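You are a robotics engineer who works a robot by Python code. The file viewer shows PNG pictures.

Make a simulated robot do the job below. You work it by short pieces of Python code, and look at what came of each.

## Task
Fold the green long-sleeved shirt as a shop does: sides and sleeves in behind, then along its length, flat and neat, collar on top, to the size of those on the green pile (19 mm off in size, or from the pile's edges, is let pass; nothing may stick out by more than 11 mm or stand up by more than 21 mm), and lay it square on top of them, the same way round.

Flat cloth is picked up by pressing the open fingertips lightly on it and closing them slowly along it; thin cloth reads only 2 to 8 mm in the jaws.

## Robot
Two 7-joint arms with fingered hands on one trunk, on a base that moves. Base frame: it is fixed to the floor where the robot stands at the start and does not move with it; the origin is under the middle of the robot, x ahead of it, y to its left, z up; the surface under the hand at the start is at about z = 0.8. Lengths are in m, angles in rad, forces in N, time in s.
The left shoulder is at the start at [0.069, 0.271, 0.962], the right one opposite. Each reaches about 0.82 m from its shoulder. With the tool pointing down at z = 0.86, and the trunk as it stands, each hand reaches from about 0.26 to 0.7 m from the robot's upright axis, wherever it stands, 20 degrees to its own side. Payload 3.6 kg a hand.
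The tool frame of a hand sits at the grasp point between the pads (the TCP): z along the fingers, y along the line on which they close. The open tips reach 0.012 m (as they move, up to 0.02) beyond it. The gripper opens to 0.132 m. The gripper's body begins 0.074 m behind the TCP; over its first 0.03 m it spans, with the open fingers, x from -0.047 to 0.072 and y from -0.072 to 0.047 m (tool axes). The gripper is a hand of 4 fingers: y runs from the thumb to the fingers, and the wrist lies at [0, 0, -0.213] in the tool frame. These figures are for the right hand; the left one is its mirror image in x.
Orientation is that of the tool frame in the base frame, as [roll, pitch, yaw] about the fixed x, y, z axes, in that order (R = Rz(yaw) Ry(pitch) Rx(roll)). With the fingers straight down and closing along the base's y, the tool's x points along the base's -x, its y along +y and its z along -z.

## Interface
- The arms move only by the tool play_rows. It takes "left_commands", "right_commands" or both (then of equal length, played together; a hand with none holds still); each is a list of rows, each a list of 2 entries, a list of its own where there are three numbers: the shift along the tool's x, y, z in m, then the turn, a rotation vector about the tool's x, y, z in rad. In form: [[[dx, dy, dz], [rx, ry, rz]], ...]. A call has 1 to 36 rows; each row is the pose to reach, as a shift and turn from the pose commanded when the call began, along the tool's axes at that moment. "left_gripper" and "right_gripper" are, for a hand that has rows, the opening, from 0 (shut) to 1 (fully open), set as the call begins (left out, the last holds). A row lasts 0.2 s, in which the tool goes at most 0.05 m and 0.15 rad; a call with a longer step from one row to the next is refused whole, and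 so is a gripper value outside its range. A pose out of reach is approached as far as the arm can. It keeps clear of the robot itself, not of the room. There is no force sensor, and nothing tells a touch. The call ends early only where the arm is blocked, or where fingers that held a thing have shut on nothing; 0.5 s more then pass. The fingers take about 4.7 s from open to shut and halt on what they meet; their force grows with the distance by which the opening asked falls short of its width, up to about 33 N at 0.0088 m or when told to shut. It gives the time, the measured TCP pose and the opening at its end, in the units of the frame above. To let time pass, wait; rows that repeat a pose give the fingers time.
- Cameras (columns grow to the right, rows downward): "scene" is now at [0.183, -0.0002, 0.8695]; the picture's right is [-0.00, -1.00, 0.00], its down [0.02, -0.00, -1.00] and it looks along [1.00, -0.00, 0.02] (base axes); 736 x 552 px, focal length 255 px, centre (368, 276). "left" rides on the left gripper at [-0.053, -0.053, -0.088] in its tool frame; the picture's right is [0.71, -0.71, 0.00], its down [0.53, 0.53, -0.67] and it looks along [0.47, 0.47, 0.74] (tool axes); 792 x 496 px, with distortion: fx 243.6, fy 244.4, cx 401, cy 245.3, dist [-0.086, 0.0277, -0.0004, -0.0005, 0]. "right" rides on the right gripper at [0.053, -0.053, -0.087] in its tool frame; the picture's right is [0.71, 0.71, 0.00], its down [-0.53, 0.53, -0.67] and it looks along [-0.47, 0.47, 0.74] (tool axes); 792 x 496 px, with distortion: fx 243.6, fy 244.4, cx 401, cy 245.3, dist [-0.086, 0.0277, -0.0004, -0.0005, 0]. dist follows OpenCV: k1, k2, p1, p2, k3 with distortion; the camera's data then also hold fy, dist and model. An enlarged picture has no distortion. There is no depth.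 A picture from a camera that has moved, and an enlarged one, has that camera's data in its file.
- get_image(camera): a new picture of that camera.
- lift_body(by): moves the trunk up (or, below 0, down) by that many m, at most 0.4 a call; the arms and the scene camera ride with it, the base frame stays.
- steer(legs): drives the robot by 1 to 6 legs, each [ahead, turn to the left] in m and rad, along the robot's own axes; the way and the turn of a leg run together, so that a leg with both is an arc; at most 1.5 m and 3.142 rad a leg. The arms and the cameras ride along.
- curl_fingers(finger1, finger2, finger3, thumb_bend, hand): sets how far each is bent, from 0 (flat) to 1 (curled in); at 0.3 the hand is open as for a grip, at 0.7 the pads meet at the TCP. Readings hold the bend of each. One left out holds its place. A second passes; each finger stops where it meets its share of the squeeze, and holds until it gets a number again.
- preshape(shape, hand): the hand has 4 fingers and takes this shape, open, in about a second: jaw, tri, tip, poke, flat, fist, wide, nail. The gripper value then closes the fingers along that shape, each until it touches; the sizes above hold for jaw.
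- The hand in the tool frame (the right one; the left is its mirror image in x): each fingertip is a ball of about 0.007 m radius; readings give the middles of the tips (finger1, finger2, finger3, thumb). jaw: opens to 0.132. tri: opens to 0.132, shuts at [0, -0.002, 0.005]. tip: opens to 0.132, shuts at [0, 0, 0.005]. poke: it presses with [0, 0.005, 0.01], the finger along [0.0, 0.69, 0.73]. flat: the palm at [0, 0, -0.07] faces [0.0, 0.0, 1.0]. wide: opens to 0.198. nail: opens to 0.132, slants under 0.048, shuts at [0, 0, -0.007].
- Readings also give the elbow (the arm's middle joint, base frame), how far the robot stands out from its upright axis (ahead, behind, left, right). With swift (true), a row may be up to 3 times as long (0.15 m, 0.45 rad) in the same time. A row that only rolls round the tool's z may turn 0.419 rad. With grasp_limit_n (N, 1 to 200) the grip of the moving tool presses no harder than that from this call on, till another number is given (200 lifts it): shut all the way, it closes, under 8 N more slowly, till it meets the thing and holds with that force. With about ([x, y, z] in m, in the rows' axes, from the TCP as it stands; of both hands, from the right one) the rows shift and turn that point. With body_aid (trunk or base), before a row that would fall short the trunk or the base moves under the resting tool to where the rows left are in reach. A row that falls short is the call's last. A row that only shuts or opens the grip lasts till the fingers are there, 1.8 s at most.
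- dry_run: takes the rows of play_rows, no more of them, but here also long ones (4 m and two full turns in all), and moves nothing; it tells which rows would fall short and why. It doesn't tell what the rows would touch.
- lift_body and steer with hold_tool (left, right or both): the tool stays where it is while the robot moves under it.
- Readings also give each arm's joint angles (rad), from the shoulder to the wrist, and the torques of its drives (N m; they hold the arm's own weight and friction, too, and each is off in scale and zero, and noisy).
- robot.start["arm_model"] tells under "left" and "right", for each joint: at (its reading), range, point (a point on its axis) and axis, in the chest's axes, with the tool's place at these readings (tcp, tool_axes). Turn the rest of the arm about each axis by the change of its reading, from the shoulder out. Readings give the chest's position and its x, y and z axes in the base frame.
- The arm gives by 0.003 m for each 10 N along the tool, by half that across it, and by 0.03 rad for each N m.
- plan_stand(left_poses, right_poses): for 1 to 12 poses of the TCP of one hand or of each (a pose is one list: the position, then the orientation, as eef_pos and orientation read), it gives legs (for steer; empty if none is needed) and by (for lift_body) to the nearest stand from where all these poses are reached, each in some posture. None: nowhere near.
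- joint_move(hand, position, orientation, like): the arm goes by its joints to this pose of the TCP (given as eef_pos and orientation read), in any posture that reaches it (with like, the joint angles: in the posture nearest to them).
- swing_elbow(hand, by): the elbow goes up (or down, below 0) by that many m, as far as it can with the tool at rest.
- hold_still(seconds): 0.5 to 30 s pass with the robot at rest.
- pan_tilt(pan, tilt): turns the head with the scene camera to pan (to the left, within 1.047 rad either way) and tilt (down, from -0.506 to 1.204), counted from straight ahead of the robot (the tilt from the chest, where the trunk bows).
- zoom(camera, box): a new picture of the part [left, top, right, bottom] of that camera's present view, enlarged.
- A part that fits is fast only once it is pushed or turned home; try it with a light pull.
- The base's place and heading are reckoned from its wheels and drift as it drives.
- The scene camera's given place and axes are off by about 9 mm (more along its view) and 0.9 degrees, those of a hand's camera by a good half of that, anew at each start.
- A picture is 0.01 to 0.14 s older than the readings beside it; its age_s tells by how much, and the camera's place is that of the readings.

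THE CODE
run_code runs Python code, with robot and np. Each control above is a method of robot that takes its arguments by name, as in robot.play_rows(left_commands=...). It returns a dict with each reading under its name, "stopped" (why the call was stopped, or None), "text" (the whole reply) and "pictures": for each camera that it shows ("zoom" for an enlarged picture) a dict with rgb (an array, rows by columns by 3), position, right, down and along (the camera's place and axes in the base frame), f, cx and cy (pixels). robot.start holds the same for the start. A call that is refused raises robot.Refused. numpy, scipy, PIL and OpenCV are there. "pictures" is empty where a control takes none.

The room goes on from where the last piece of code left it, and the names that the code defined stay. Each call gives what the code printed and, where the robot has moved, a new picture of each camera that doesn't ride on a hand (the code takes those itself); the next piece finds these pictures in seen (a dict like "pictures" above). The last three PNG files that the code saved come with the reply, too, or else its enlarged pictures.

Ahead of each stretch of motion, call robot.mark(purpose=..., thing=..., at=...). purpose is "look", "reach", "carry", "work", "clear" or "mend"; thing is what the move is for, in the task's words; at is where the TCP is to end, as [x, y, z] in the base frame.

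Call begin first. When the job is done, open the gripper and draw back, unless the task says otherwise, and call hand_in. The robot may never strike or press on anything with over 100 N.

Request:
begin()

```text
The code runs in /workdir/runs/start0.
time: 0.0
left_eef_pos: [0.365, 0.3369, 1.1045]
left_orientation: [-3.141, 0.0, 3.141]
left_grip_width: 0.132
left_shape: jaw
left_bend: [0.3, 0.3, 0.3, 0.3]
left_fingertips: [[-0.0729, 0.0, 0.0051], [0.0004, 0.0728, 0.0056], [0.0737, 0.0002, 0.0049], [0.0002, -0.0728, 0.0051]]
left_joint angles: [2.918, 1.414, -2.019, 1.562, -0.778, 2.016, -0.876]
left_joint torques: [6.69, -5.31, 4.08, -2.82, -0.01, -0.04, -0.03]
left_elbow: [0.158, 0.482, 1.176]
right_eef_pos: [0.4553, -0.0156, 1.1092]
right_orientation: [3.133, -0.002, 3.138]
right_grip_width: 0.132
right_shape: jaw
right_bend: [0.3, 0.3, 0.3, 0.3]
right_fingertips: [[0.0723, 0.0003, 0.0047], [-0.0008, 0.0724, 0.0051], [-0.0725, 0.0002, 0.0049], [-0.0002, -0.073, 0.0057]]
right_joint angles: [2.717, 0.394, -2.025, 0.682, 2.705, -1.923, -0.785]
right_joint torques: [14.56, 6.04, 0.79, -3.01, 0.16, 0.11, 0.26]
right_elbow: [0.2601, -0.1918, 1.1981]
trunk travel left (down, up): [-0.205, 0.471]
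robot x, y, heading: [0.0006, -0.0007, -0.005]
stands out: [0.53, 0.25, 0.56, 0.34]
chest position: [0.0392, 0.0001, 0.9277]
chest axes: [[0.983, 0.0, -0.1834], [0.0, 1.0, -0.0001], [0.1834, 0.0, 0.983]]
head pan, tilt: [-0.002, -0.026]
at 0 s; pictures: scene
```

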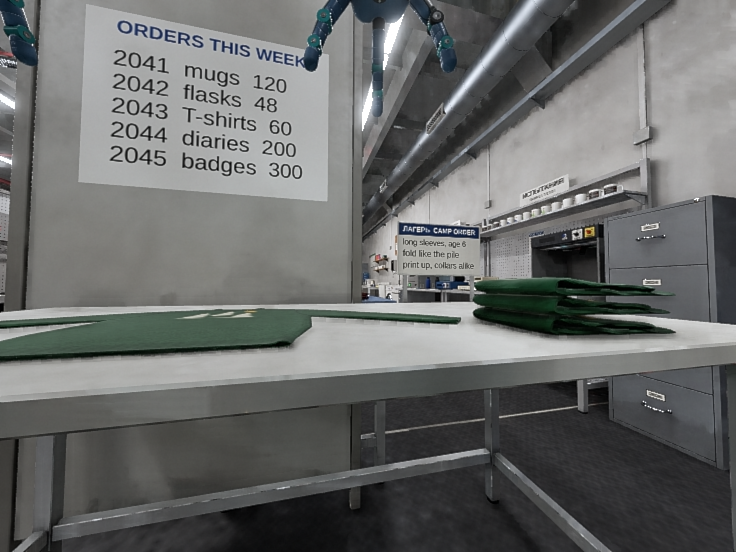

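```python
from PIL import Image
import json
print({k:v for k,v in robot.start.items() if k not in ('pictures','text')})
def save(p,name):
    Image.fromarray(p['rgb']).save(name)
def info(p):
    return {k:v for k,v in p.items() if k!='rgb'}
for c in ['left','right']:
    r=robot.get_image(camera=c)
    p=r['pictures'][c]; save(p,c+'0.png'); print(info(p))
    globals()['p0'+c]=p
r=robot.zoom(camera='scene',box=[380,200,500,290]); save(r['pictures']['zoom'],'z.png')
```

```text
{'stopped': None, 'time': 0.0, 'left_eef_pos': [0.365, 0.3369, 1.1045], 'left_orientation': [-3.141, 0.0, 3.141], 'left_grip_width': 0.132, 'left_shape': 'jaw', 'left_bend': [0.3, 0.3, 0.3, 0.3], 'left_fingertips': [[-0.0729, 0.0, 0.0051], [0.0004, 0.0728, 0.0056], [0.0737, 0.0002, 0.0049], [0.0002, -0.0728, 0.0051]], 'left_joint angles': [2.918, 1.414, -2.019, 1.562, -0.778, 2.016, -0.876], 'left_joint torques': [6.69, -5.31, 4.08, -2.82, -0.01, -0.04, -0.03], 'left_elbow': [0.158, 0.482, 1.176], 'right_eef_pos': [0.4553, -0.0156, 1.1092], 'right_orientation': [3.133, -0.002, 3.138], 'right_grip_width': 0.132, 'right_shape': 'jaw', 'right_bend': [0.3, 0.3, 0.3, 0.3], 'right_fingertips': [[0.0723, 0.0003, 0.0047], [-0.0008, 0.0724, 0.0051], [-0.0725, 0.0002, 0.0049], [-0.0002, -0.073, 0.0057]], 'right_joint angles': [2.717, 0.394, -2.025, 0.682, 2.705, -1.923, -0.785], 'right_joint torques': [14.56, 6.04, 0.79, -3.01, 0.16, 0.11, 0.26], 'right_elbow': [0.2601, -0.1918, 1.1981], 'trunk travel left (down, up)': [-0.205, 0.471], 'robot x, y, heading': [0.0006, -0.0007, -0.005], 'stands out': [0.53, 0.25, 0.56, 0.34], 'chest position': [0.0392, 0.0001, 0.9277], 'chest axes': [[0.983, 0.0, -0.1834], [0.0, 1.0, -0.0001], [0.1834, 0.0, 0.983]], 'head pan, tilt': [-0.002, -0.026], 'arm_model': {'left': {'at':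 [2.91819, 1.41441, -2.01935, 1.56172, -0.77859, 2.01498, -0.87598], 'range': [[-1.15192, 2.96706], [-0.40143, 2.56563], [-2.56563, 2.56563], [0.03491, 2.51327], [-2.86234, 2.86234], [-2.00713, 2.00713], [-3.00197, 3.00197]], 'point': [[0.0189, 0.2145, 0.0014], [0.0233, 0.2708, 0.0393], [0.0324, 0.3392, 0.1026], [0.0711, 0.4817, 0.2661], [0.1293, 0.45, 0.3365], [0.2473, 0.3369, 0.4444], [0.2575, 0.3369, 0.3903]], 'axis': [[0.0003, -0.9553, -0.2956], [-0.9753, -0.0655, 0.2108], [-0.097, -0.7305, -0.676], [0.7929, 0.3538, -0.4962], [-0.6025, 0.5774, -0.551], [0.6287, 0.7686, 0.118], [-0.185, 0.0005, 0.9827]], 'slides': [False, False, False, False, False, False, False], 'tcp': [0.2867, 0.3368, 0.2351], 'tool_axes': [[-0.9827, -0.0007, -0.185], [-0.0006, 1.0, -0.0006], [0.185, -0.0005, -0.9827]]}, 'right': {'at': [2.71695, 0.39444, -2.02423, 0.68173, 2.70509, -1.92265, -0.7861], 'range': [[-1.15192, 2.96706], [-0.40143, 2.56563], [-2.56563, 2.56563], [0.03491, 2.51327], [-2.86234, 2.86234], [-2.00713, 2.00713], [-3.00197, 3.00197]], 'point': [[0.0189, -0.2146, 0.0014], [0.0272, -0.2713, 0.0381], [0.0655, -0.2546, 0.1218], [0.1676, -0.1917, 0.3067], [0.2198, -0.1465, 0.3743], [0.3356, -0.0177, 0.4656], [0.3456, -0.0172, 0.4115]], 'axis': [[-0.0003, -0.9554, 0.2955], [0.9115, -0.1217, -0.3928], [0.4094, 0.178, 0.8948], [-0.8023, 0.5372, 0.2602], [0.5916, 0.6577, 0.4663], [0.6936, -0.7101, 0.1216], [0.182, 0.0094, -0.9833]], 'slides': [False, False, False, False, False, False, False], 'tcp': [0.3744, -0.0157, 0.2563], 'tool_axes': [[-0.9833, 0.0035, -0.1819], [0.0018, 1.0, 0.0099], [0.182, 0.0094, -0.9833]]}}}
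{'position': array([0.4178, 0.2837, 1.192 ]), 'right': array([-7.066e-01, -7.076e-01,  1.000e-04]), 'down': array([-0.5269,  0.5263,  0.6674]), 'along': array([-0.4723,  0.4716, -0.7447]), 'f': 243.6, 'cx': 401.0, 'cy': 245.3, 'fy': 244.4, 'dist': array([-0.086 ,  0.0277, -0.0004, -0.0005,  0.    ]), 'model': 'radial', 'age_s': 0.031}
{'position': array([ 0.4026, -0.0696,  1.1967]), 'right': array([-0.7046,  0.7096,  0.0079]), 'down': array([0.5295, 0.5181, 0.6717]), 'along': array([ 0.4725,  0.4775, -0.7408]), 'f': 243.6, 'cx': 401.0, 'cy': 245.3, 'fy': 244.4, 'dist': array([-0.086 ,  0.0277, -0.0004, -0.0005,  0.    ]), 'model': 'radial', 'age_s': 0.044}
at 0 s; pictures: left0.png, right0.png, z.png
```

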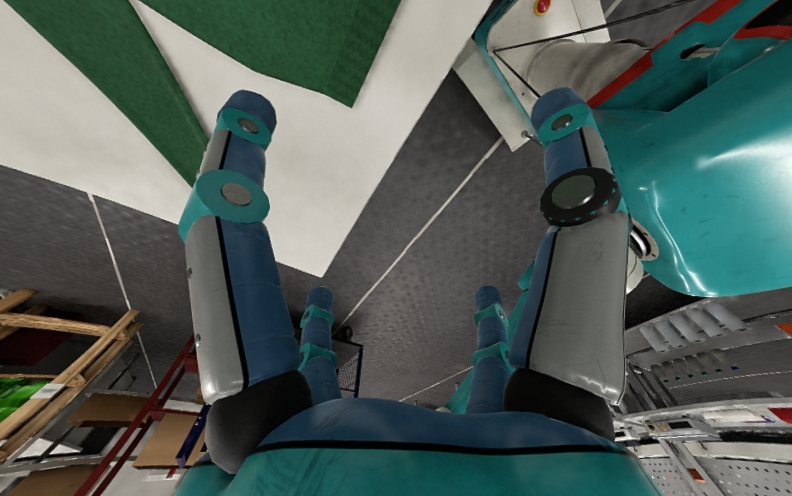

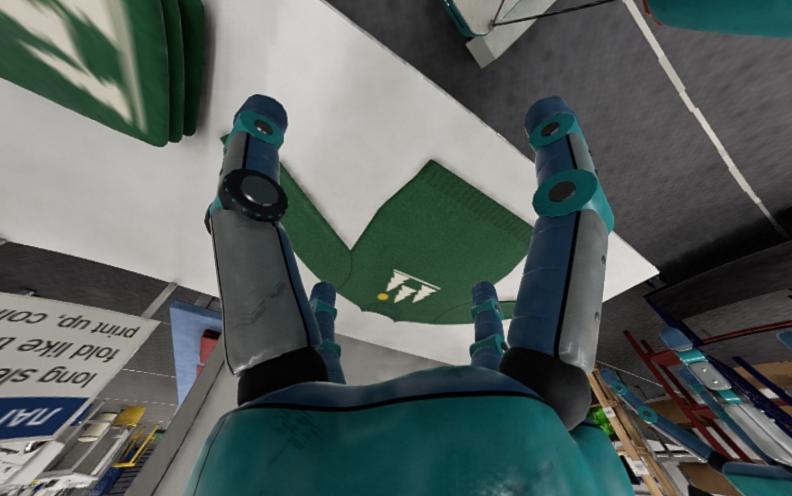

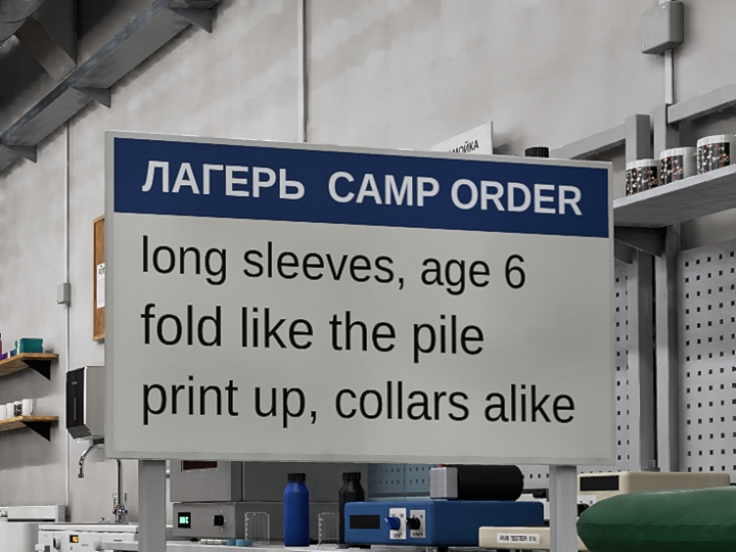

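```python
robot.mark(purpose='look',thing='green shirt and green pile',at=[0.455,-0.016,1.41])
r=robot.lift_body(by=0.3); print(r['text'])
r=robot.pan_tilt(pan=0.0,tilt=0.65); print(r['text'])
print(info(r['pictures']['scene']))
```

```text
time: 4.0
left_eef_pos: [0.3654, 0.337, 1.4039]
left_orientation: [-3.14, 0.007, -3.14]
left_grip_width: 0.132
left_shape: jaw
left_bend: [0.3, 0.3, 0.3, 0.3]
left_fingertips: [[-0.0729, 0.0, 0.0051], [0.0004, 0.0728, 0.0056], [0.0737, 0.0002, 0.0049], [0.0002, -0.0728, 0.0051]]
left_joint angles: [2.529, 1.333, -1.834, 1.452, -0.841, 2.005, -0.929]
left_joint torques: [8.79, -3.91, 4.39, -2.88, 0.06, -0.01, -0.02]
left_elbow: [0.148, 0.4709, 1.478]
right_eef_pos: [0.4295, -0.0152, 1.4362]
right_orientation: [3.127, 0.059, 3.14]
right_grip_width: 0.132
right_shape: jaw
right_bend: [0.3, 0.3, 0.3, 0.3]
right_fingertips: [[0.0723, 0.0003, 0.0047], [-0.0008, 0.0724, 0.0051], [-0.0725, 0.0002, 0.0049], [-0.0002, -0.073, 0.0057]]
right_joint angles: [2.555, 0.25, -2.18, 0.414, 2.826, -2.009, -0.918]
right_joint torques: [14.87, 7.33, 0.26, -3.18, 0.25, 0.2, 0.28]
right_elbow: [0.221, -0.16, 1.489]
trunk travel left (down, up): [-0.505, 0.171]
robot x, y, heading: [0.0006, -0.0007, -0.005]
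stands out: [0.51, 0.25, 0.55, 0.35]
chest position: [0.003, 0.0002, 1.2283]
chest axes: [[0.9999, 0.0, -0.0101], [0.0, 1.0, -0.0002], [0.0101, 0.0002, 0.9999]]
head pan, tilt: [-0.002, -0.026]
the right hand was carried 0.026 m aside
time: 5.5
left_eef_pos: [0.365, 0.3366, 1.4045]
left_orientation: [-3.14, 0.007, -3.14]
left_grip_width: 0.132
left_shape: jaw
left_bend: [0.3, 0.3, 0.3, 0.3]
left_fingertips: [[-0.0729, 0.0, 0.0051], [0.0004, 0.0728, 0.0056], [0.0737, 0.0002, 0.0049], [0.0002, -0.0728, 0.0051]]
left_joint angles: [2.529, 1.332, -1.834, 1.45, -0.841, 2.007, -0.929]
left_joint torques: [8.06, -3.45, 4.29, -2.67, 0.03, -0.04, -0.05]
left_elbow: [0.148, 0.4709, 1.478]
right_eef_pos: [0.4293, -0.0156, 1.4367]
right_orientation: [3.128, 0.061, 3.14]
right_grip_width: 0.132
right_shape: jaw
right_bend: [0.3, 0.3, 0.3, 0.3]
right_fingertips: [[0.0723, 0.0003, 0.0047], [-0.0008, 0.0724, 0.0051], [-0.0725, 0.0002, 0.0049], [-0.0002, -0.073, 0.0057]]
right_joint angles: [2.555, 0.25, -2.178, 0.415, 2.826, -2.009, -0.918]
right_joint torques: [14.02, 6.64, 0.01, -3.04, 0.14, 0.15, 0.25]
right_elbow: [0.2209, -0.16, 1.4899]
trunk travel left (down, up): [-0.505, 0.171]
robot x, y, heading: [0.0006, -0.0007, -0.005]
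stands out: [0.51, 0.25, 0.55, 0.35]
chest position: [0.0029, 0.0001, 1.2284]
chest axes: [[1.0, 0.0, -0.01], [0.0, 1.0, 0.0], [0.01, 0.0, 1.0]]
head pan, tilt: [-0.002, 0.649]
Traceback (most recent call last):
  File "code2", line 5, in <module>
    print(info(r['pictures']['scene']))
               ~~~~~~~~~~~~~^^^^^^^^^
KeyError: 'scene'
at 5 s; pictures: scene
```

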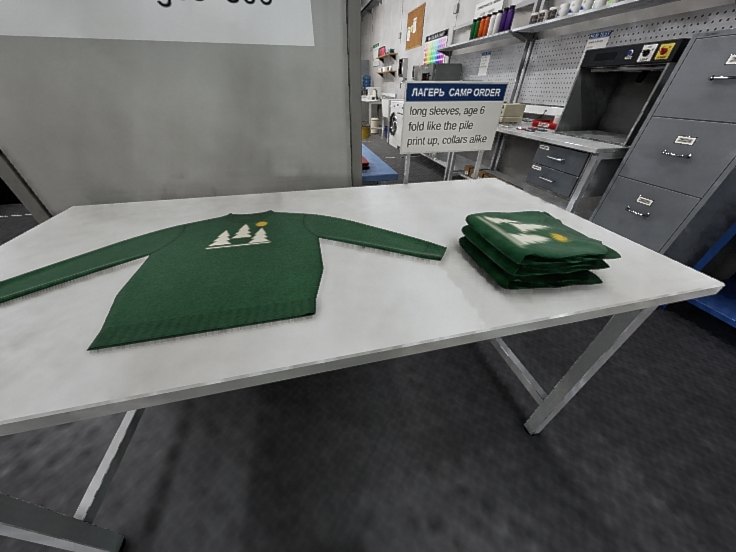

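```python
import cv2
def proj(p,P):
    P=np.asarray(P,float); d=P-np.asarray(p['position'])
    x=d@np.asarray(p['right']); y=d@np.asarray(p['down']); z=d@np.asarray(p['along'])
    zz=np.where(z>1e-6,z,np.nan); x=x/zz; y=y/zz
    if 'dist' in p and p['dist'] is not None:
        k1,k2,p1,p2,k3=p['dist']; r2=x*x+y*y
        r2=np.where(r2>6,np.nan,r2)
        f=1+k1*r2+k2*r2*r2+k3*r2**3
        x,y=x*f+2*p1*x*y+p2*(r2+2*x*x), y*f+p1*(r2+2*y*y)+2*p2*x*y
    return np.stack([p['cx']+p['f']*x,p['cy']+p.get('fy',p['f'])*y],-1)
def ray(p,u,v):
    x=(u-p['cx'])/p['f']; y=(v-p['cy'])/p.get('fy',p['f'])
    if 'dist' in p and p['dist'] is not None:
        K=np.array([[p['f'],0,p['cx']],[0,p.get('fy',p['f']),p['cy']],[0,0,1]])
        x,y=cv2.undistortPointsIter(np.array([[[u,v]]],float),K,np.array(p['dist']),None,None,(3,100,1e-9))[0,0]
    d=np.asarray(p['along'])+x*np.asarray(p['right'])+y*np.asarray(p['down'])
    return np.asarray(p['position']),d/np.linalg.norm(d)
def onz(p,u,v,z):
    o,d=ray(p,u,v); return o+d*(z-o[2])/d[2]
def tri(*obs):
    A=np.zeros((3,3));b=np.zeros(3); rs=[]
    for p,u,v in obs:
        o,d=ray(p,u,v); M=np.eye(3)-np.outer(d,d); A+=M; b+=M@o; rs.append((o,M))
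    X=np.linalg.solve(A,b)
    return X,[round(float(np.linalg.norm(M@(X-o))),4) for o,M in rs]
def ortho(p,z,x0,x1,y0,y1,res=0.001,grid=0.1,name=None,gain=1.0):
    xs=np.arange(x1,x0,-res); ys=np.arange(y1,y0,-res)
    Y,X=np.meshgrid(ys,xs); P=np.stack([X,Y,np.full_like(X,z)],-1)
    uv=np.nan_to_num(proj(p,P),nan=-100).astype(np.float32)
    im=cv2.remap(p['rgb'],uv[...,0],uv[...,1],cv2.INTER_CUBIC)
    im=np.clip(im*gain,0,255).astype(np.uint8)
    if grid:
        ov=im.copy()
        for x in np.arange(np.ceil(x0/grid),np.floor(x1/grid)+1)*grid:
            v=int(round((x1-x)/res)); cv2.line(ov,(0,v),(im.shape[1],v),(255,60,60),1); cv2.putText(im,'%.2f'%x,(2,v-2),0,0.4,(255,0,0),1); cv2.putText(ov,'%.2f'%x,(2,v-2),0,0.4,(255,0,0),1)
        for y in np.arange(np.ceil(y0/grid),np.floor(y1/grid)+1)*grid:
            u=int(round((y1-y)/res)); cv2.line(ov,(u,0),(u,im.shape[0]),(255,60,60),1); cv2.putText(im,'%.2f'%y,(u+2,12),0,0.4,(255,0,0),1); cv2.putText(ov,'%.2f'%y,(u+2,12),0,0.4,(255,0,0),1)
        im=cv2.addWeighted(im,0.6,ov,0.4,0)
    if name: Image.fromarray(im).save(name)
    return im
s0=robot.start['pictures']['scene']; s1=seen['scene']; print(info(s0),info(s1))
p1={}
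for c in ['left','right']:
    p1[c]=robot.get_image(camera=c)['pictures'][c]
ortho(s1,0.8,0.2,1.1,-0.9,0.9,0.0015,name='o1.png')
save(p1['left'],'l.png');save(p1['right'],'r.png')
```

```text
{'position': array([ 1.830e-01, -2.000e-04,  8.695e-01]), 'right': array([-1.5e-03, -1.0e+00,  1.0e-04]), 'down': array([ 2.460e-02, -1.000e-04, -9.997e-01]), 'along': array([ 0.9997, -0.0015,  0.0246]), 'f': 254.8, 'cx': 368.0, 'cy': 276.0, 'age_s': 0.031} {'position': array([ 1.7310e-01, -1.0000e-04,  1.1102e+00]), 'right': array([-0.0015, -1.    ,  0.    ]), 'down': array([-0.6056,  0.0009, -0.7958]), 'along': array([ 0.7958, -0.0012, -0.6056]), 'f': 254.8, 'cx': 368.0, 'cy': 276.0, 'age_s': 0.054}
at 5 s; pictures: o1.png, l.png, r.png
```

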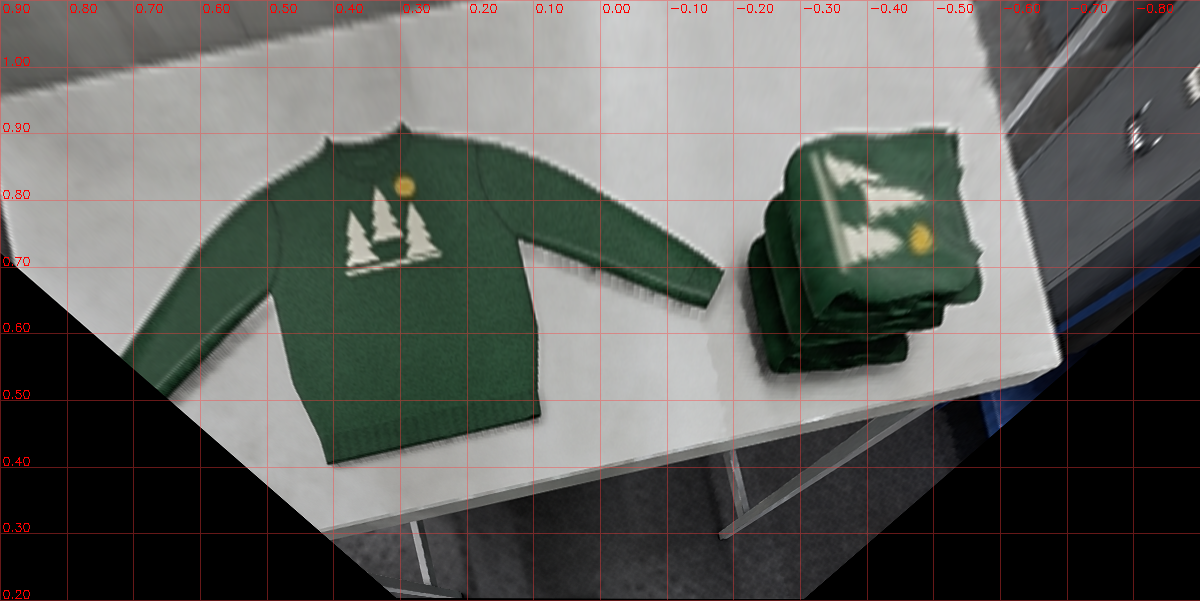

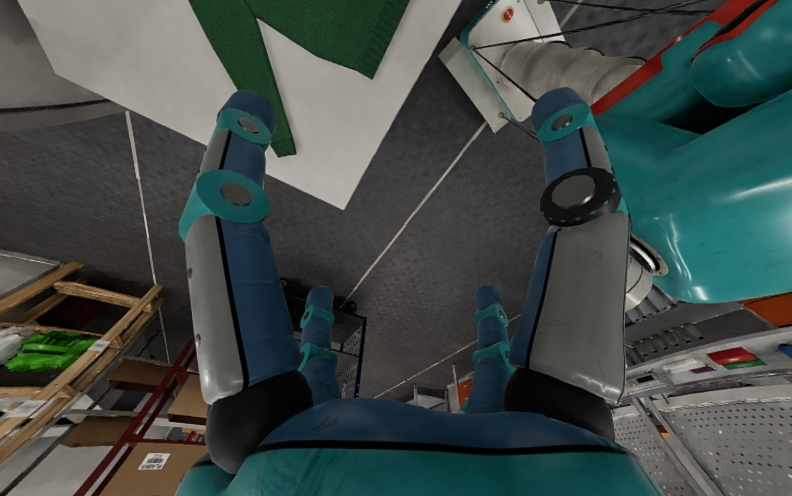

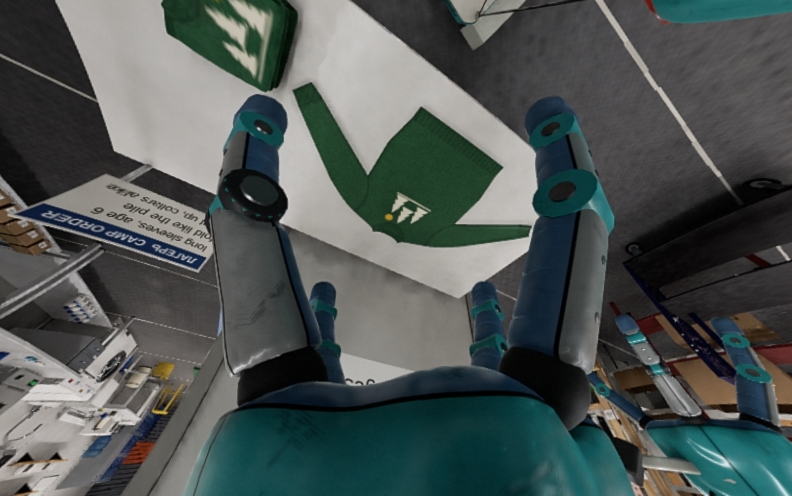

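```python
ortho(p1['right'],0.8,0.2,1.15,-0.8,1.0,0.0015,name='o1.png')
r=robot.zoom(camera='scene',box=[440,180,640,330]); z1=r['pictures']['zoom']; save(z1,'z1.png'); print(info(z1))
r=robot.zoom(camera='right',box=[140,0,330,120]); z2=r['pictures']['zoom']; save(z2,'z2.png'); print(info(z2))
for nm,ob in dict(hemL=[(s1,87,349),(p1['right'],503,169),(p1['left'],373,79),(p0left,352,107)],
  hemR=[(s1,315,313),(p1['right'],421,107),(p0right,431,159)],
  sun=[(s1,262,224),(p1['right'],388,217),(p0right,383,297)],
  tabNL=[(p1['left'],343,210),(p0left,322,277),(p0right,659,273)],
  tabFL=[(s1,75,206),(p1['right'],460,298)]).items():
    print(nm,tri(*ob))
```

```text
{'position': array([ 1.7310e-01, -1.0000e-04,  1.1102e+00]), 'right': array([-0.0015, -1.    ,  0.    ]), 'down': array([-0.6056,  0.0009, -0.7958]), 'along': array([ 0.7958, -0.0012, -0.6056]), 'f': 937.8, 'cx': -265.0, 'cy': 353.3, 'age_s': 0.054}
{'position': array([ 0.3713, -0.0701,  1.5206]), 'right': array([-0.705 ,  0.7084, -0.033 ]), 'down': array([0.4851, 0.5157, 0.7062]), 'along': array([ 0.5173,  0.4819, -0.7072]), 'f': 913.0, 'cx': 1055.4, 'cy': 979.2, 'age_s': 0.033}
hemL (array([0.4095653 , 0.39224649, 0.80936454]), [0.0125, 0.0077, 0.0059, 0.0036])
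hemR (array([0.48462556, 0.08874861, 0.79222053]), [0.0023, 0.0017, 0.0016])
sun (array([0.83235854, 0.29128546, 0.79224574]), [0.0054, 0.0055, 0.0006])
tabNL (array([0.23893394, 0.74050107, 0.80579832]), [0.0027, 0.0042, 0.0055])
tabFL (array([0.95032271, 0.92157487, 0.7977079 ]), [0.0031, 0.0031])
at 5 s; pictures: o1.png, z1.png, z2.png
```

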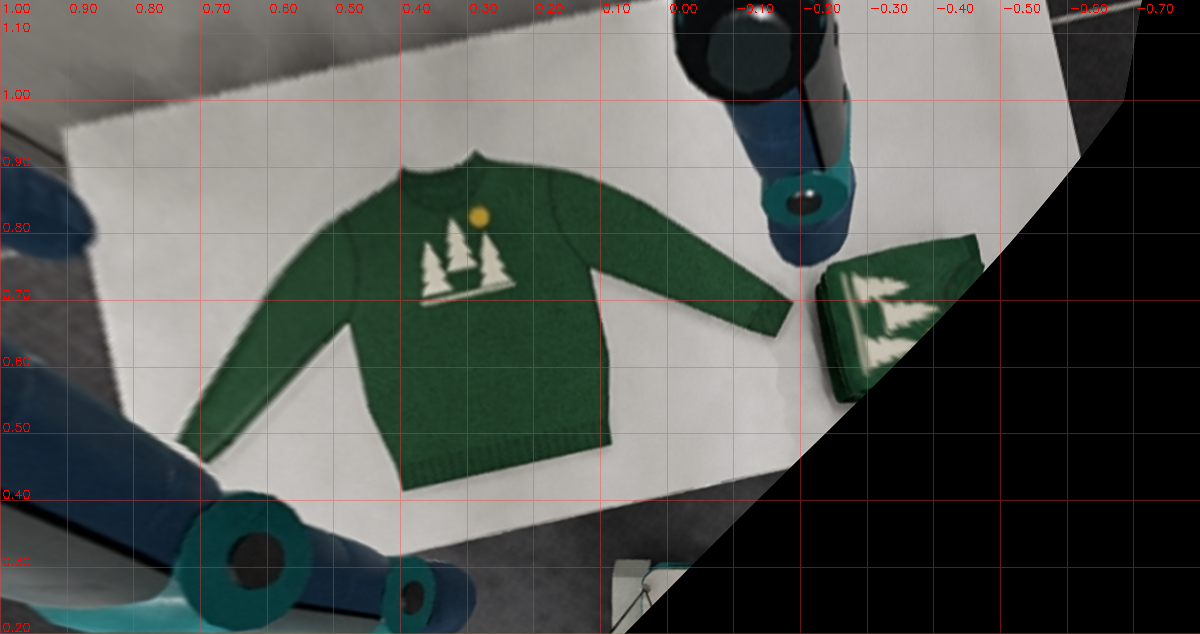

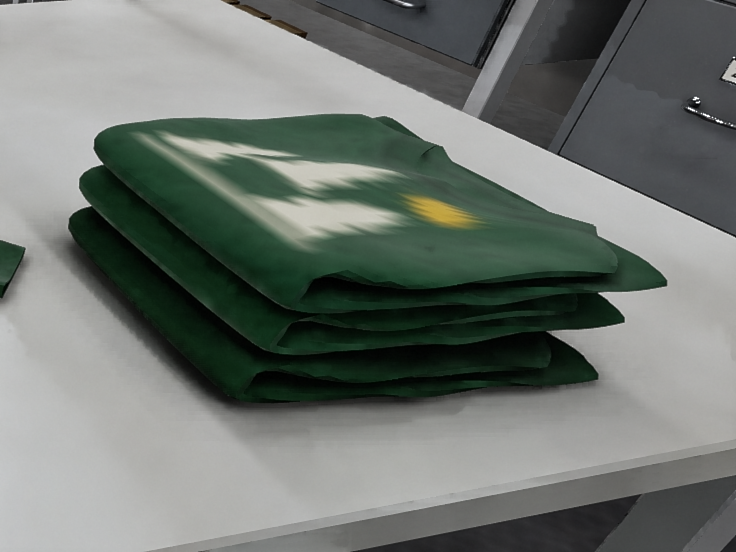

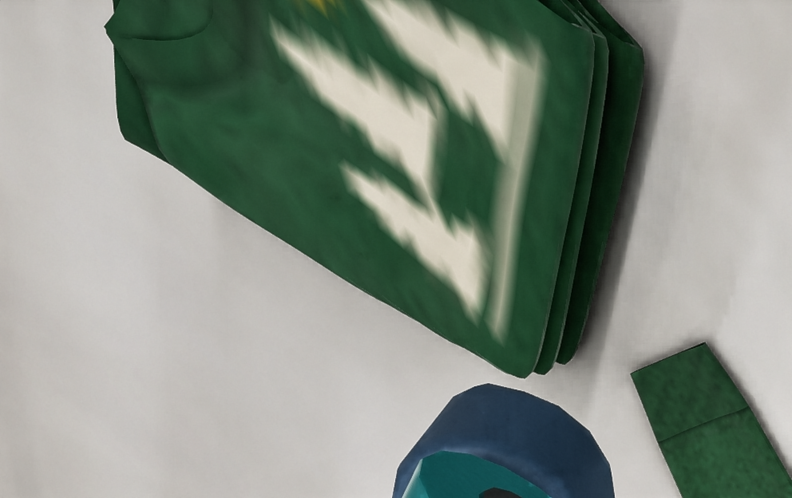

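```python
r=robot.zoom(camera='left',box=[400,0,792,330]); zl=r['pictures']['zoom']; save(zl,'z1.png')
r=robot.zoom(camera='right',box=[400,0,792,200]); zr=r['pictures']['zoom']; save(zr,'z2.png')
r=robot.zoom(camera='scene',box=[60,190,460,360]); zs=r['pictures']['zoom']; save(zs,'z3.png')
print(info(zl),info(zr))
print([m for m in dir(robot) if not m.startswith('_')])
```

```text
{'position': array([0.4173, 0.2836, 1.4922]), 'right': array([-0.7064, -0.7078, -0.0036]), 'down': array([-0.5309,  0.5265,  0.6641]), 'along': array([-0.4682,  0.471 , -0.7476]), 'f': 346.3, 'cx': 111.6, 'cy': 371.0, 'age_s': 0.054} {'position': array([ 0.3713, -0.0701,  1.5206]), 'right': array([-0.705 ,  0.7084, -0.033 ]), 'down': array([0.4851, 0.5157, 0.7062]), 'along': array([ 0.5173,  0.4819, -0.7072]), 'f': 478.2, 'cx': 1.9, 'cy': 549.6, 'age_s': 0.033}
['Refused', 'start']
at 5 s; pictures: z1.png, z2.png, z3.png
```

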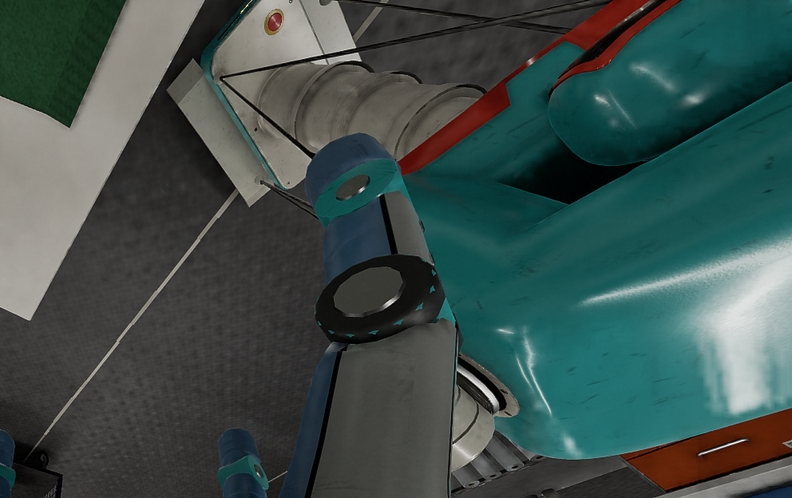

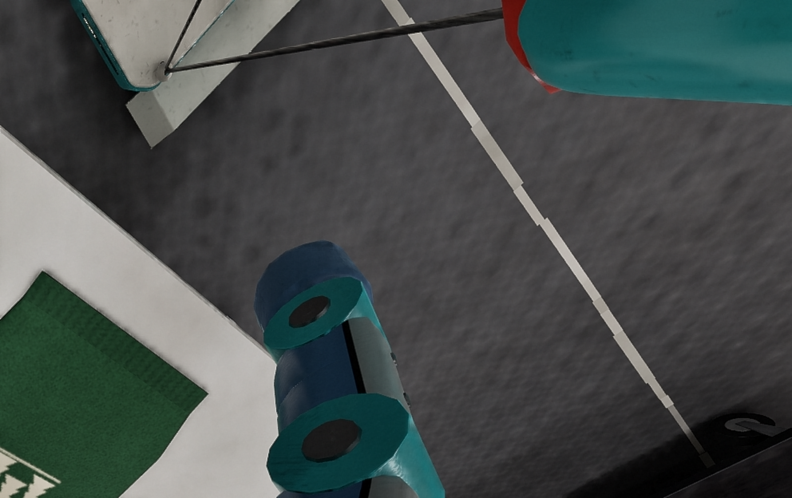

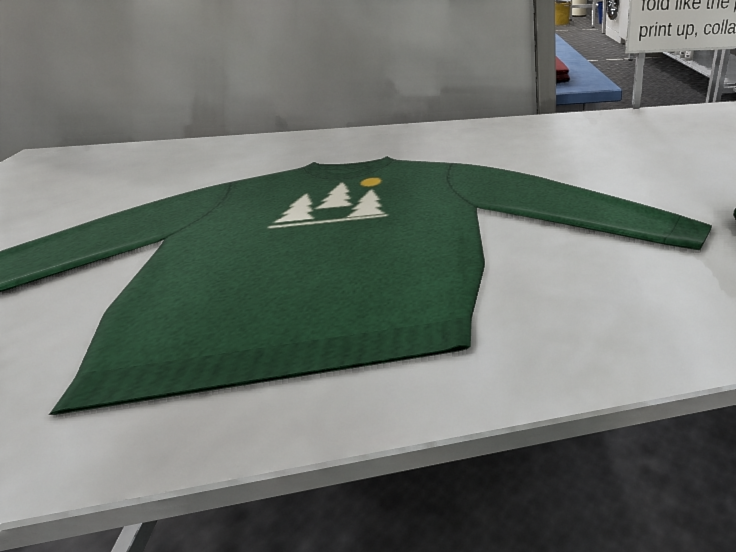

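```python
r=robot.zoom(camera='scene',box=[230,250,350,340]); save(r['pictures']['zoom'],'z1.png')
r=robot.zoom(camera='scene',box=[490,215,625,305]); zp=r['pictures']['zoom']; save(zp,'z2.png')
Image.fromarray(s0['rgb'][260:350,440:700]).resize((1300,450),Image.LANCZOS).save('z3.png')
print(tri((zl,222,77),(zr,166,70)))
```

```text
(array([0.19729941, 0.10405803, 0.32127372]), [0.0035, 0.0035])
at 5 s; pictures: z1.png, z2.png, z3.png
```

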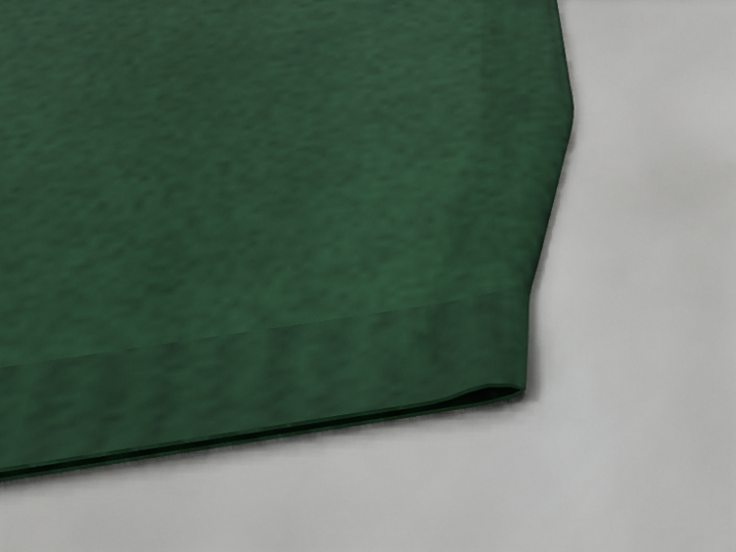

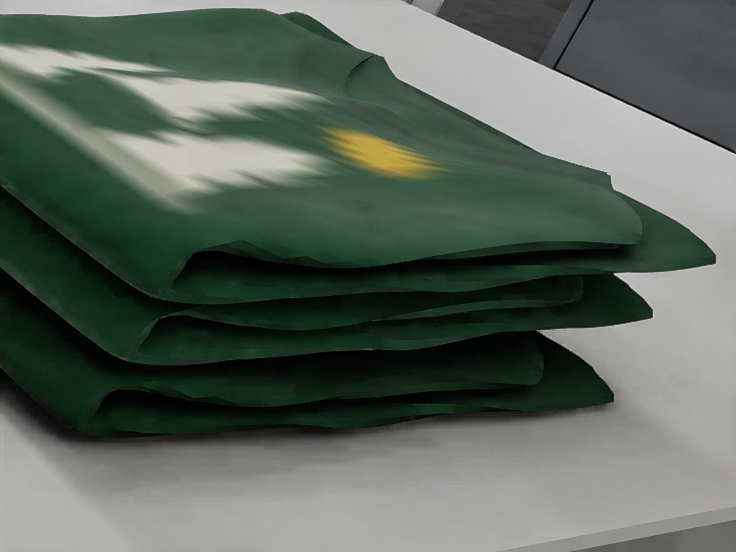

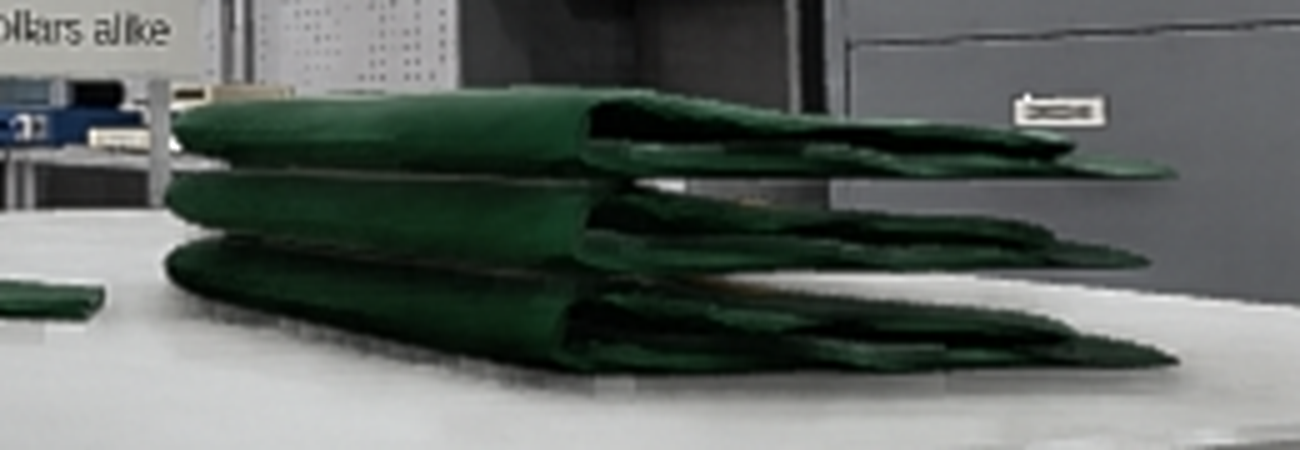

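```python
from scipy.spatial.transform import Rotation as Rot
A=onz(s1,0,426,0.8);B=onz(s1,724,284,0.8);C=onz(s1,75,206,0.8);D=onz(s1,497,178,0.8)
print(A,B,C,D)
th=np.arctan2((B-A)[0],-(B-A)[1]); print(np.degrees(th))
def Rz(a): return Rot.from_euler('z',a).as_matrix()
def T2B(p): return Rz(th)@np.asarray(p,float)
def B2T(p): return Rz(-th)@np.asarray(p,float)
np.set_printoptions(precision=4,suppress=True,linewidth=160)
for P in (A,B,C,D): print(B2T(P))
def orthoT(p,z,u0,u1,v0,v1,res=0.001,grid=0.05,name=None,gain=1.0,tf=None):
    q=dict(p)
    for k in ('position','right','down','along'): q[k]=B2T(p[k])
    return ortho(q,z,u0,u1,v0,v1,res,grid,name,gain)
orthoT(p1['right'],0.803,0.35,1.05,-0.45,0.7,0.001,name='o1.png',gain=1.2)
orthoT(zs,0.803,0.35,1.05,-0.45,0.7,0.001,name='o2.png',gain=1.2)
for nm,ob in dict(collarFar=[(z1,441,146),(z2,105,27)],hemFar=[(z1,385,116),(z2,124,138)],foldFar=[(z1,96,138),(z2,525,377)],foldNear=[(z1,302,293),(z2,593,28),(s0,557,287)],hemNear=[(z1,667,285),(s0,675,294.5)],hemNear2=[(z1,624,322),(s0,669.5,312.5)],hemNear3=[(z1,598,378),(s0,675.5,332)],shNear=[(z1,617,265),(s0,654,290)]).items():
    X,e=tri(*ob); print(nm,B2T(X),e)
for tilt in (0,0.2,0.4):
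    o=Rot.from_matrix(Rz(th)@Rot.from_euler('y',-tilt).as_matrix()@np.diag([-1,1,-1])).as_euler('xyz').tolist()
    try:
        r=robot.plan_stand(left_poses=[T2B([0.92,0.136+0.14,0.805]).tolist()+o],right_poses=[T2B([0.92,0.136-0.14,0.805]).tolist()+o]); print(r)
    except Exception as e: print(e)
```

```text
[0.30059293 0.41681732 0.8       ] [ 0.55418826 -0.68797924  0.8       ] [0.94576588 0.92052272 0.8       ] [ 1.23770687 -0.52602775  0.8       ]
12.927746409778075
[0.3862 0.339  0.8   ]
[ 0.3862 -0.7945  0.8   ]
[1.1277 0.6856 0.8   ]
[ 1.0887 -0.7896  0.8   ]
collarFar [ 0.6043 -0.5952  0.8563] [0.0009, 0.0009]
hemFar [ 0.6493 -0.5908  0.8581] [0.0026, 0.0026]
foldFar [ 0.6479 -0.3786  0.8644] [0.0006, 0.0006]
foldNear [ 0.4674 -0.3784  0.8643] [0.0031, 0.0036, 0.0019]
hemNear [ 0.4514 -0.5865  0.8508] [0.0013, 0.0013]
hemNear2 [ 0.4589 -0.5884  0.8225] [0.0014, 0.0014]
hemNear3 [ 0.4478 -0.5779  0.7949] [0.0012, 0.0012]
shNear [ 0.4646 -0.5662  0.8575] [0.0012, 0.0012]
{'stopped': None, 'text': 'legs: [[0.0, 0.464], [0.3354, 0.0], [0.0, -0.202]]\nby: -0.2', 'legs': [[0.0, 0.464], [0.3354, 0.0], [0.0, -0.202]], 'by': -0.2, 'pictures': {}}
{'stopped': None, 'text': 'legs: [[0.0, 0.464], [0.3354, 0.0], [0.0, -0.202]]\nby: -0.2', 'legs': [[0.0, 0.464], [0.3354, 0.0], [0.0, -0.202]], 'by': -0.2, 'pictures': {}}
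{'stopped': None, 'text': 'legs: [[0.0, 0.464], [0.3354, 0.0], [0.0, -0.202]]\nby: -0.2', 'legs': [[0.0, 0.464], [0.3354, 0.0], [0.0, -0.202]], 'by': -0.2, 'pictures': {}}
at 5 s; pictures: scene, o1.png, o2.png
```

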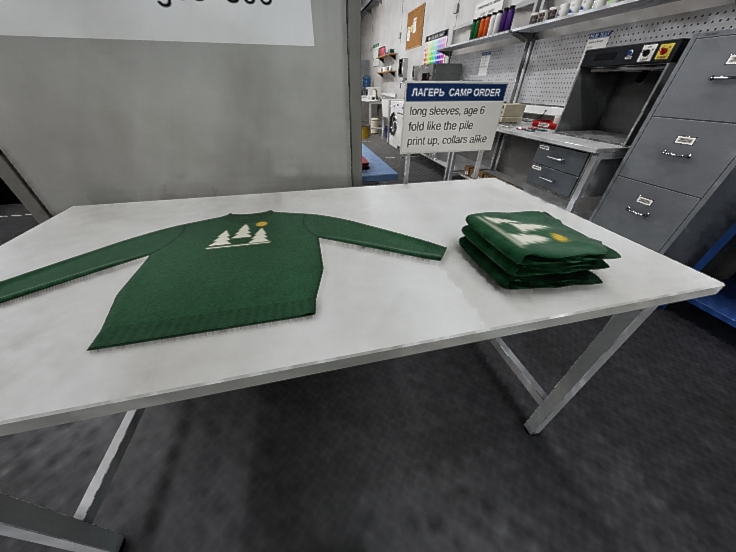

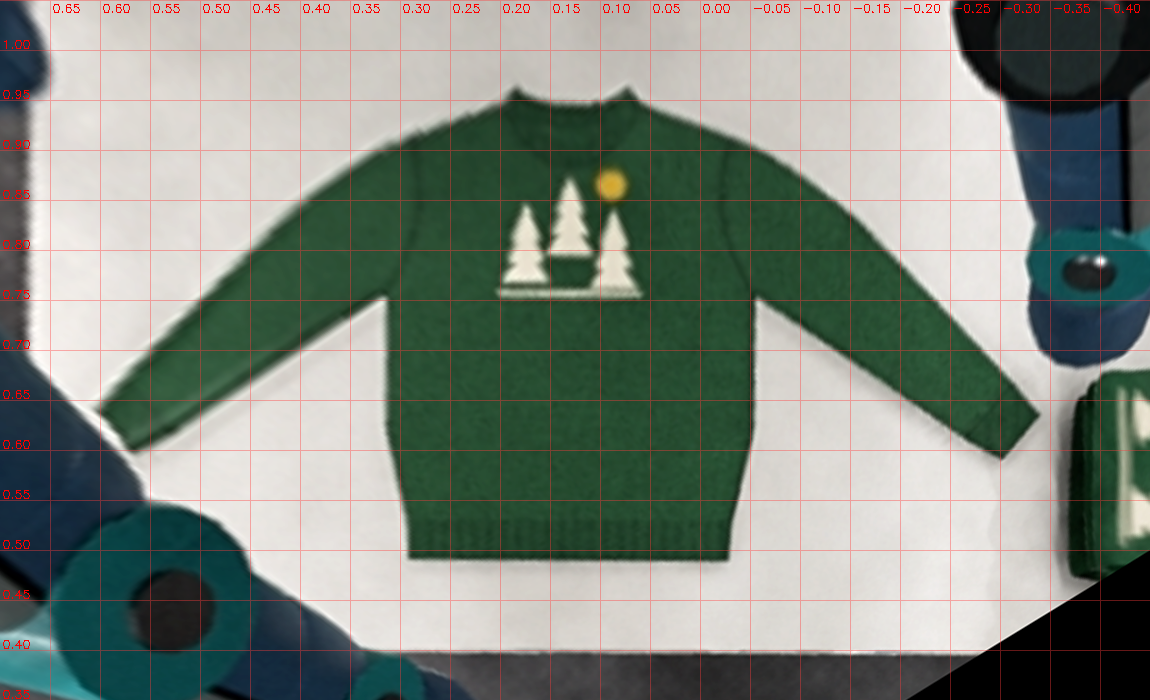

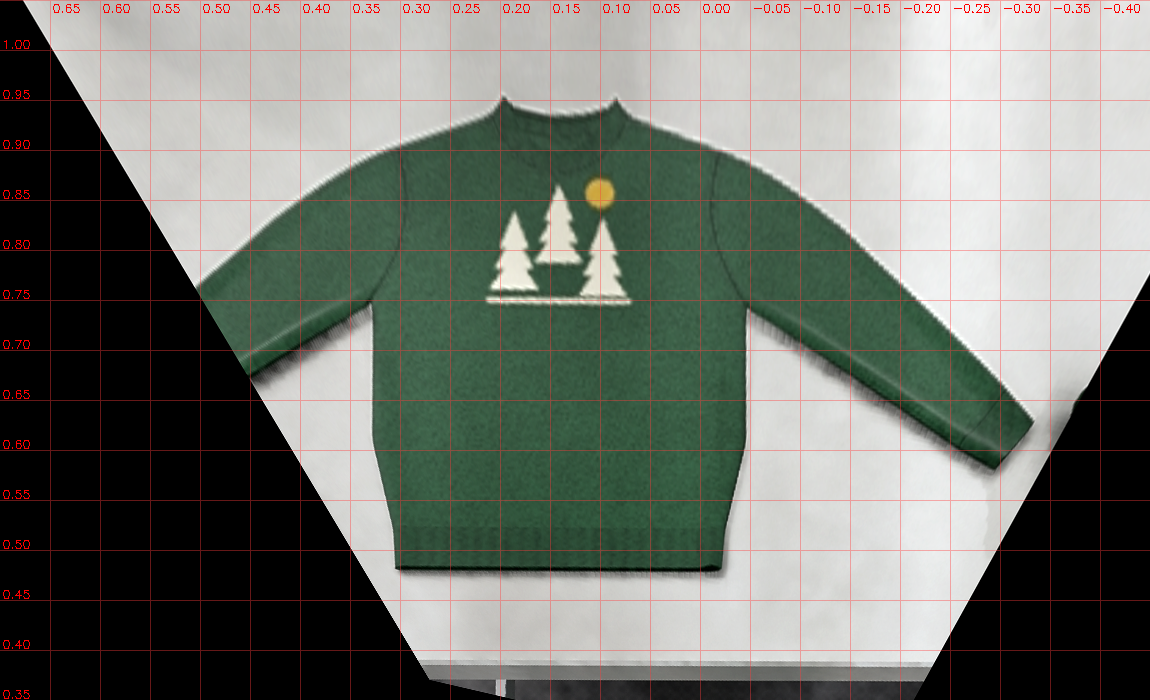

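```python
for nm,(u,v) in dict(colL1=(258,95),colA=(362,64),colB=(420,80),colTop=(484,90),chestcorner=(400,170),redmid=(505,82),redend=(608,2),headnose=(550,110),colmidfront=(400,150)).items():
    o,d=ray(zl,u,v)
    print(nm,[ (o+d*(y-o[1])/d[1]).round(3).tolist() for y in (0.12,0.06,0,-0.06,-0.12)])
AM=robot.start['arm_model']
def fk(side,q):
    m=AM[side]; R=np.eye(3); t=np.zeros(3); pts=[]; axs=[]
    for i in range(7):
        a=np.array(m['axis'][i]); a/=np.linalg.norm(a); p=np.array(m['point'][i])
        pts.append(R@p+t); axs.append(R@a)
        Ri=Rot.from_rotvec(a*(q[i]-m['at'][i])).as_matrix()
        t=R@(p-Ri@p)+t; R=R@Ri
    return R@np.array(m['tcp'])+t, R@np.array(m['tool_axes']).T, np.array(pts), np.array(axs)
p,R,pts,axs=fk('left',[2.529, 1.332, -1.834, 1.45, -0.841, 2.007, -0.929])
print(p+np.array([0.003,0,1.2284]),R)
for s in ('left','right'):
    q=np.array(AM[s]['at']); q[3]=0.035
    p,R,pts,axs=fk(s,q); print(np.linalg.norm(pts[5]-pts[1]),pts)
```

```text
colL1 [[0.19, 0.12, 0.648], [0.107, 0.06, 0.339], [0.024, 0.0, 0.029], [-0.059, -0.06, -0.28], [-0.142, -0.12, -0.59]]
colA [[0.253, 0.12, 1.061], [0.193, 0.06, 0.902], [0.133, 0.0, 0.744], [0.073, -0.06, 0.586], [0.013, -0.12, 0.427]]
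colB [[0.24, 0.12, 1.136], [0.175, 0.06, 1.006], [0.11, 0.0, 0.875], [0.045, -0.06, 0.745], [-0.019, -0.12, 0.614]]
colTop [[0.236, 0.12, 1.198], [0.169, 0.06, 1.09], [0.102, 0.0, 0.982], [0.036, -0.06, 0.874], [-0.031, -0.12, 0.766]]
chestcorner [[0.129, 0.12, 1.054], [0.023, 0.06, 0.893], [-0.083, 0.0, 0.732], [-0.189, -0.06, 0.572], [-0.295, -0.12, 0.411]]
redmid [[0.242, 0.12, 1.216], [0.178, 0.06, 1.114], [0.113, 0.0, 1.013], [0.049, -0.06, 0.911], [-0.015, -0.12, 0.81]]
redend [[0.282, 0.12, 1.276], [0.232, 0.06, 1.197], [0.182, 0.0, 1.117], [0.133, -0.06, 1.038], [0.083, -0.12, 0.959]]
headnose [[0.226, 0.12, 1.243], [0.155, 0.06, 1.151], [0.085, 0.0, 1.06], [0.015, -0.06, 0.968], [-0.055, -0.12, 0.877]]
colmidfront [[0.159, 0.12, 1.069], [0.064, 0.06, 0.914], [-0.031, 0.0, 0.759], [-0.125, -0.06, 0.604], [-0.22, -0.12, 0.449]]
[0.3623 0.3368 1.4097] [[-0.9998 -0.0014  0.0168]
 [-0.0014  1.     -0.0012]
 [-0.0168 -0.0012 -0.9998]]
0.6009534819593063 [[0.0189 0.2145 0.0014]
 [0.0233 0.2708 0.0393]
 [0.0324 0.3392 0.1026]
 [0.0711 0.4817 0.2661]
 [0.0645 0.5649 0.3149]
 [0.0876 0.7039 0.4509]
 [0.1337 0.6779 0.4356]]
0.6008492521681653 [[ 0.0189 -0.2146  0.0014]
 [ 0.0272 -0.2713  0.0381]
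 [ 0.0655 -0.2546  0.1218]
 [ 0.1676 -0.1917  0.3067]
 [ 0.1945 -0.1965  0.3994]
 [ 0.2775 -0.156   0.572 ]
 [ 0.3066 -0.1334  0.5312]]
at 5 s; pictures: none, as the robot has not moved
```

```python
print('skirt',onz(zr,152,148,0.03),onz(zr,125,103,0.03),onz(zl,167,90,0.03),onz(zl,250,207,0.03))
print('legs',B2T(onz(s1,120,548,0.0)),B2T(onz(s1,530,434,0.0)),B2T(onz(s0,493,500,0.0)),B2T(onz(s0,55,535,0.2)))
ST={}
def upd(r):
    for k,v in r.items():
        if k not in('pictures','text'): ST[k]=v
    return r
def pose(s):
    return B2T(ST[s+'_eef_pos']), Rz(-th)@Rot.from_euler('xyz',ST[s+'_orientation']).as_matrix()
def base():
    x,y,h=ST['robot x, y, heading']; p=B2T([x,y,0]); return np.array([p[0],p[1],h-th])
def rep():
    print('t',ST.get('time'),'stopped',ST.get('stopped'),'base',base(),'chest z',ST['chest position'][2])
    for s in('left','right'):
        p,R=pose(s); print(' ',s,p,'z',R[:,2].round(2),'y',R[:,1].round(2),'w',ST[s+'_grip_width'],'q',ST[s+'_joint angles'])
upd(r_:=robot.start); ST['robot x, y, heading']=[0.0006,-0.0007,-0.005]
tg=T2B([0.195,0.135,0]); d=tg[:2]-np.array([0.0006,-0.0007]); b=np.arctan2(d[1],d[0])
legs=[[0,b+0.005],[float(np.linalg.norm(d)),0],[0,th-b]]; print(legs)
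robot.mark(purpose='reach',thing='green shirt',at=T2B([0.62,0.12,1.43]).tolist())
r=upd(robot.steer(legs=[[float(a),float(c)] for a,c in legs])); print(r['text']); rep()
```

```text
skirt [0.2446 0.2383 0.03  ] [0.2442 0.1279 0.03  ] [0.2464 0.2047 0.03  ] [-0.2689  0.1994  0.03  ]
legs [0.4469 0.659  0.    ] [ 0.4377 -0.7602  0.    ] [ 1.0788 -0.7618  0.    ] [1.0391 0.6111 0.2   ]
[[0, np.float64(0.8400326986849423)], [0.23728529188433672, 0], [0, np.float64(-0.6094009589714389)]]
time: 11.6
left_eef_pos: [0.4303, 0.5899, 1.4045]
left_orientation: [-3.14, 0.0, -2.902]
left_grip_width: 0.132
left_shape: jaw
left_bend: [0.3, 0.3, 0.3, 0.3]
left_fingertips: [[-0.0729, 0.0, 0.0051], [0.0004, 0.0728, 0.0056], [0.0737, 0.0002, 0.0049], [0.0002, -0.0728, 0.0051]]
left_joint angles: [2.525, 1.328, -1.829, 1.443, -0.84, 2.012, -0.93]
left_joint torques: [8.04, -3.82, 4.35, -2.69, 0.06, -0.06, -0.04]
left_elbow: [0.1881, 0.668, 1.4779]
right_eef_pos: [0.5757, 0.2621, 1.4367]
right_orientation: [3.128, 0.065, -2.904]
right_grip_width: 0.132
right_shape: jaw
right_bend: [0.3, 0.3, 0.3, 0.3]
right_fingertips: [[0.0723, 0.0003, 0.0047], [-0.0008, 0.0724, 0.0051], [-0.0725, 0.0002, 0.0049], [-0.0002, -0.073, 0.0057]]
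right_joint angles: [2.564, 0.262, -2.173, 0.443, 2.819, -1.993, -0.913]
right_joint torques: [13.89, 6.39, 0.12, -3.18, 0.15, 0.1, 0.26]
right_elbow: [0.4061, 0.0691, 1.493]
trunk travel left (down, up): [-0.505, 0.17]
robot x, y, heading: [0.15, 0.1771, 0.24]
stands out: [0.51, 0.26, 0.55, 0.35]
chest position: [0.1578, 0.177, 1.228]
chest axes: [[0.9715, 0.2367, -0.0106], [-0.2367, 0.9716, 0.0], [0.0103, 0.0025, 0.9999]]
head pan, tilt: [-0.002, 0.649]
t 11.6 stopped None base [0.1858 0.1391 0.0144] chest z 1.228
  left [0.5514 0.4787 1.4045] z [ 0. -0. -1.] y [-0.01  1.   -0.  ] w 0.132 q [2.525, 1.328, -1.829, 1.443, -0.84, 2.012, -0.93]
  right [0.6197 0.1267 1.4367] z [ 0.06  0.01 -1.  ] y [-0.01  1.    0.01] w 0.132 q [2.564, 0.262, -2.173, 0.443, 2.819, -1.993, -0.913]
at 12 s; pictures: scene
```

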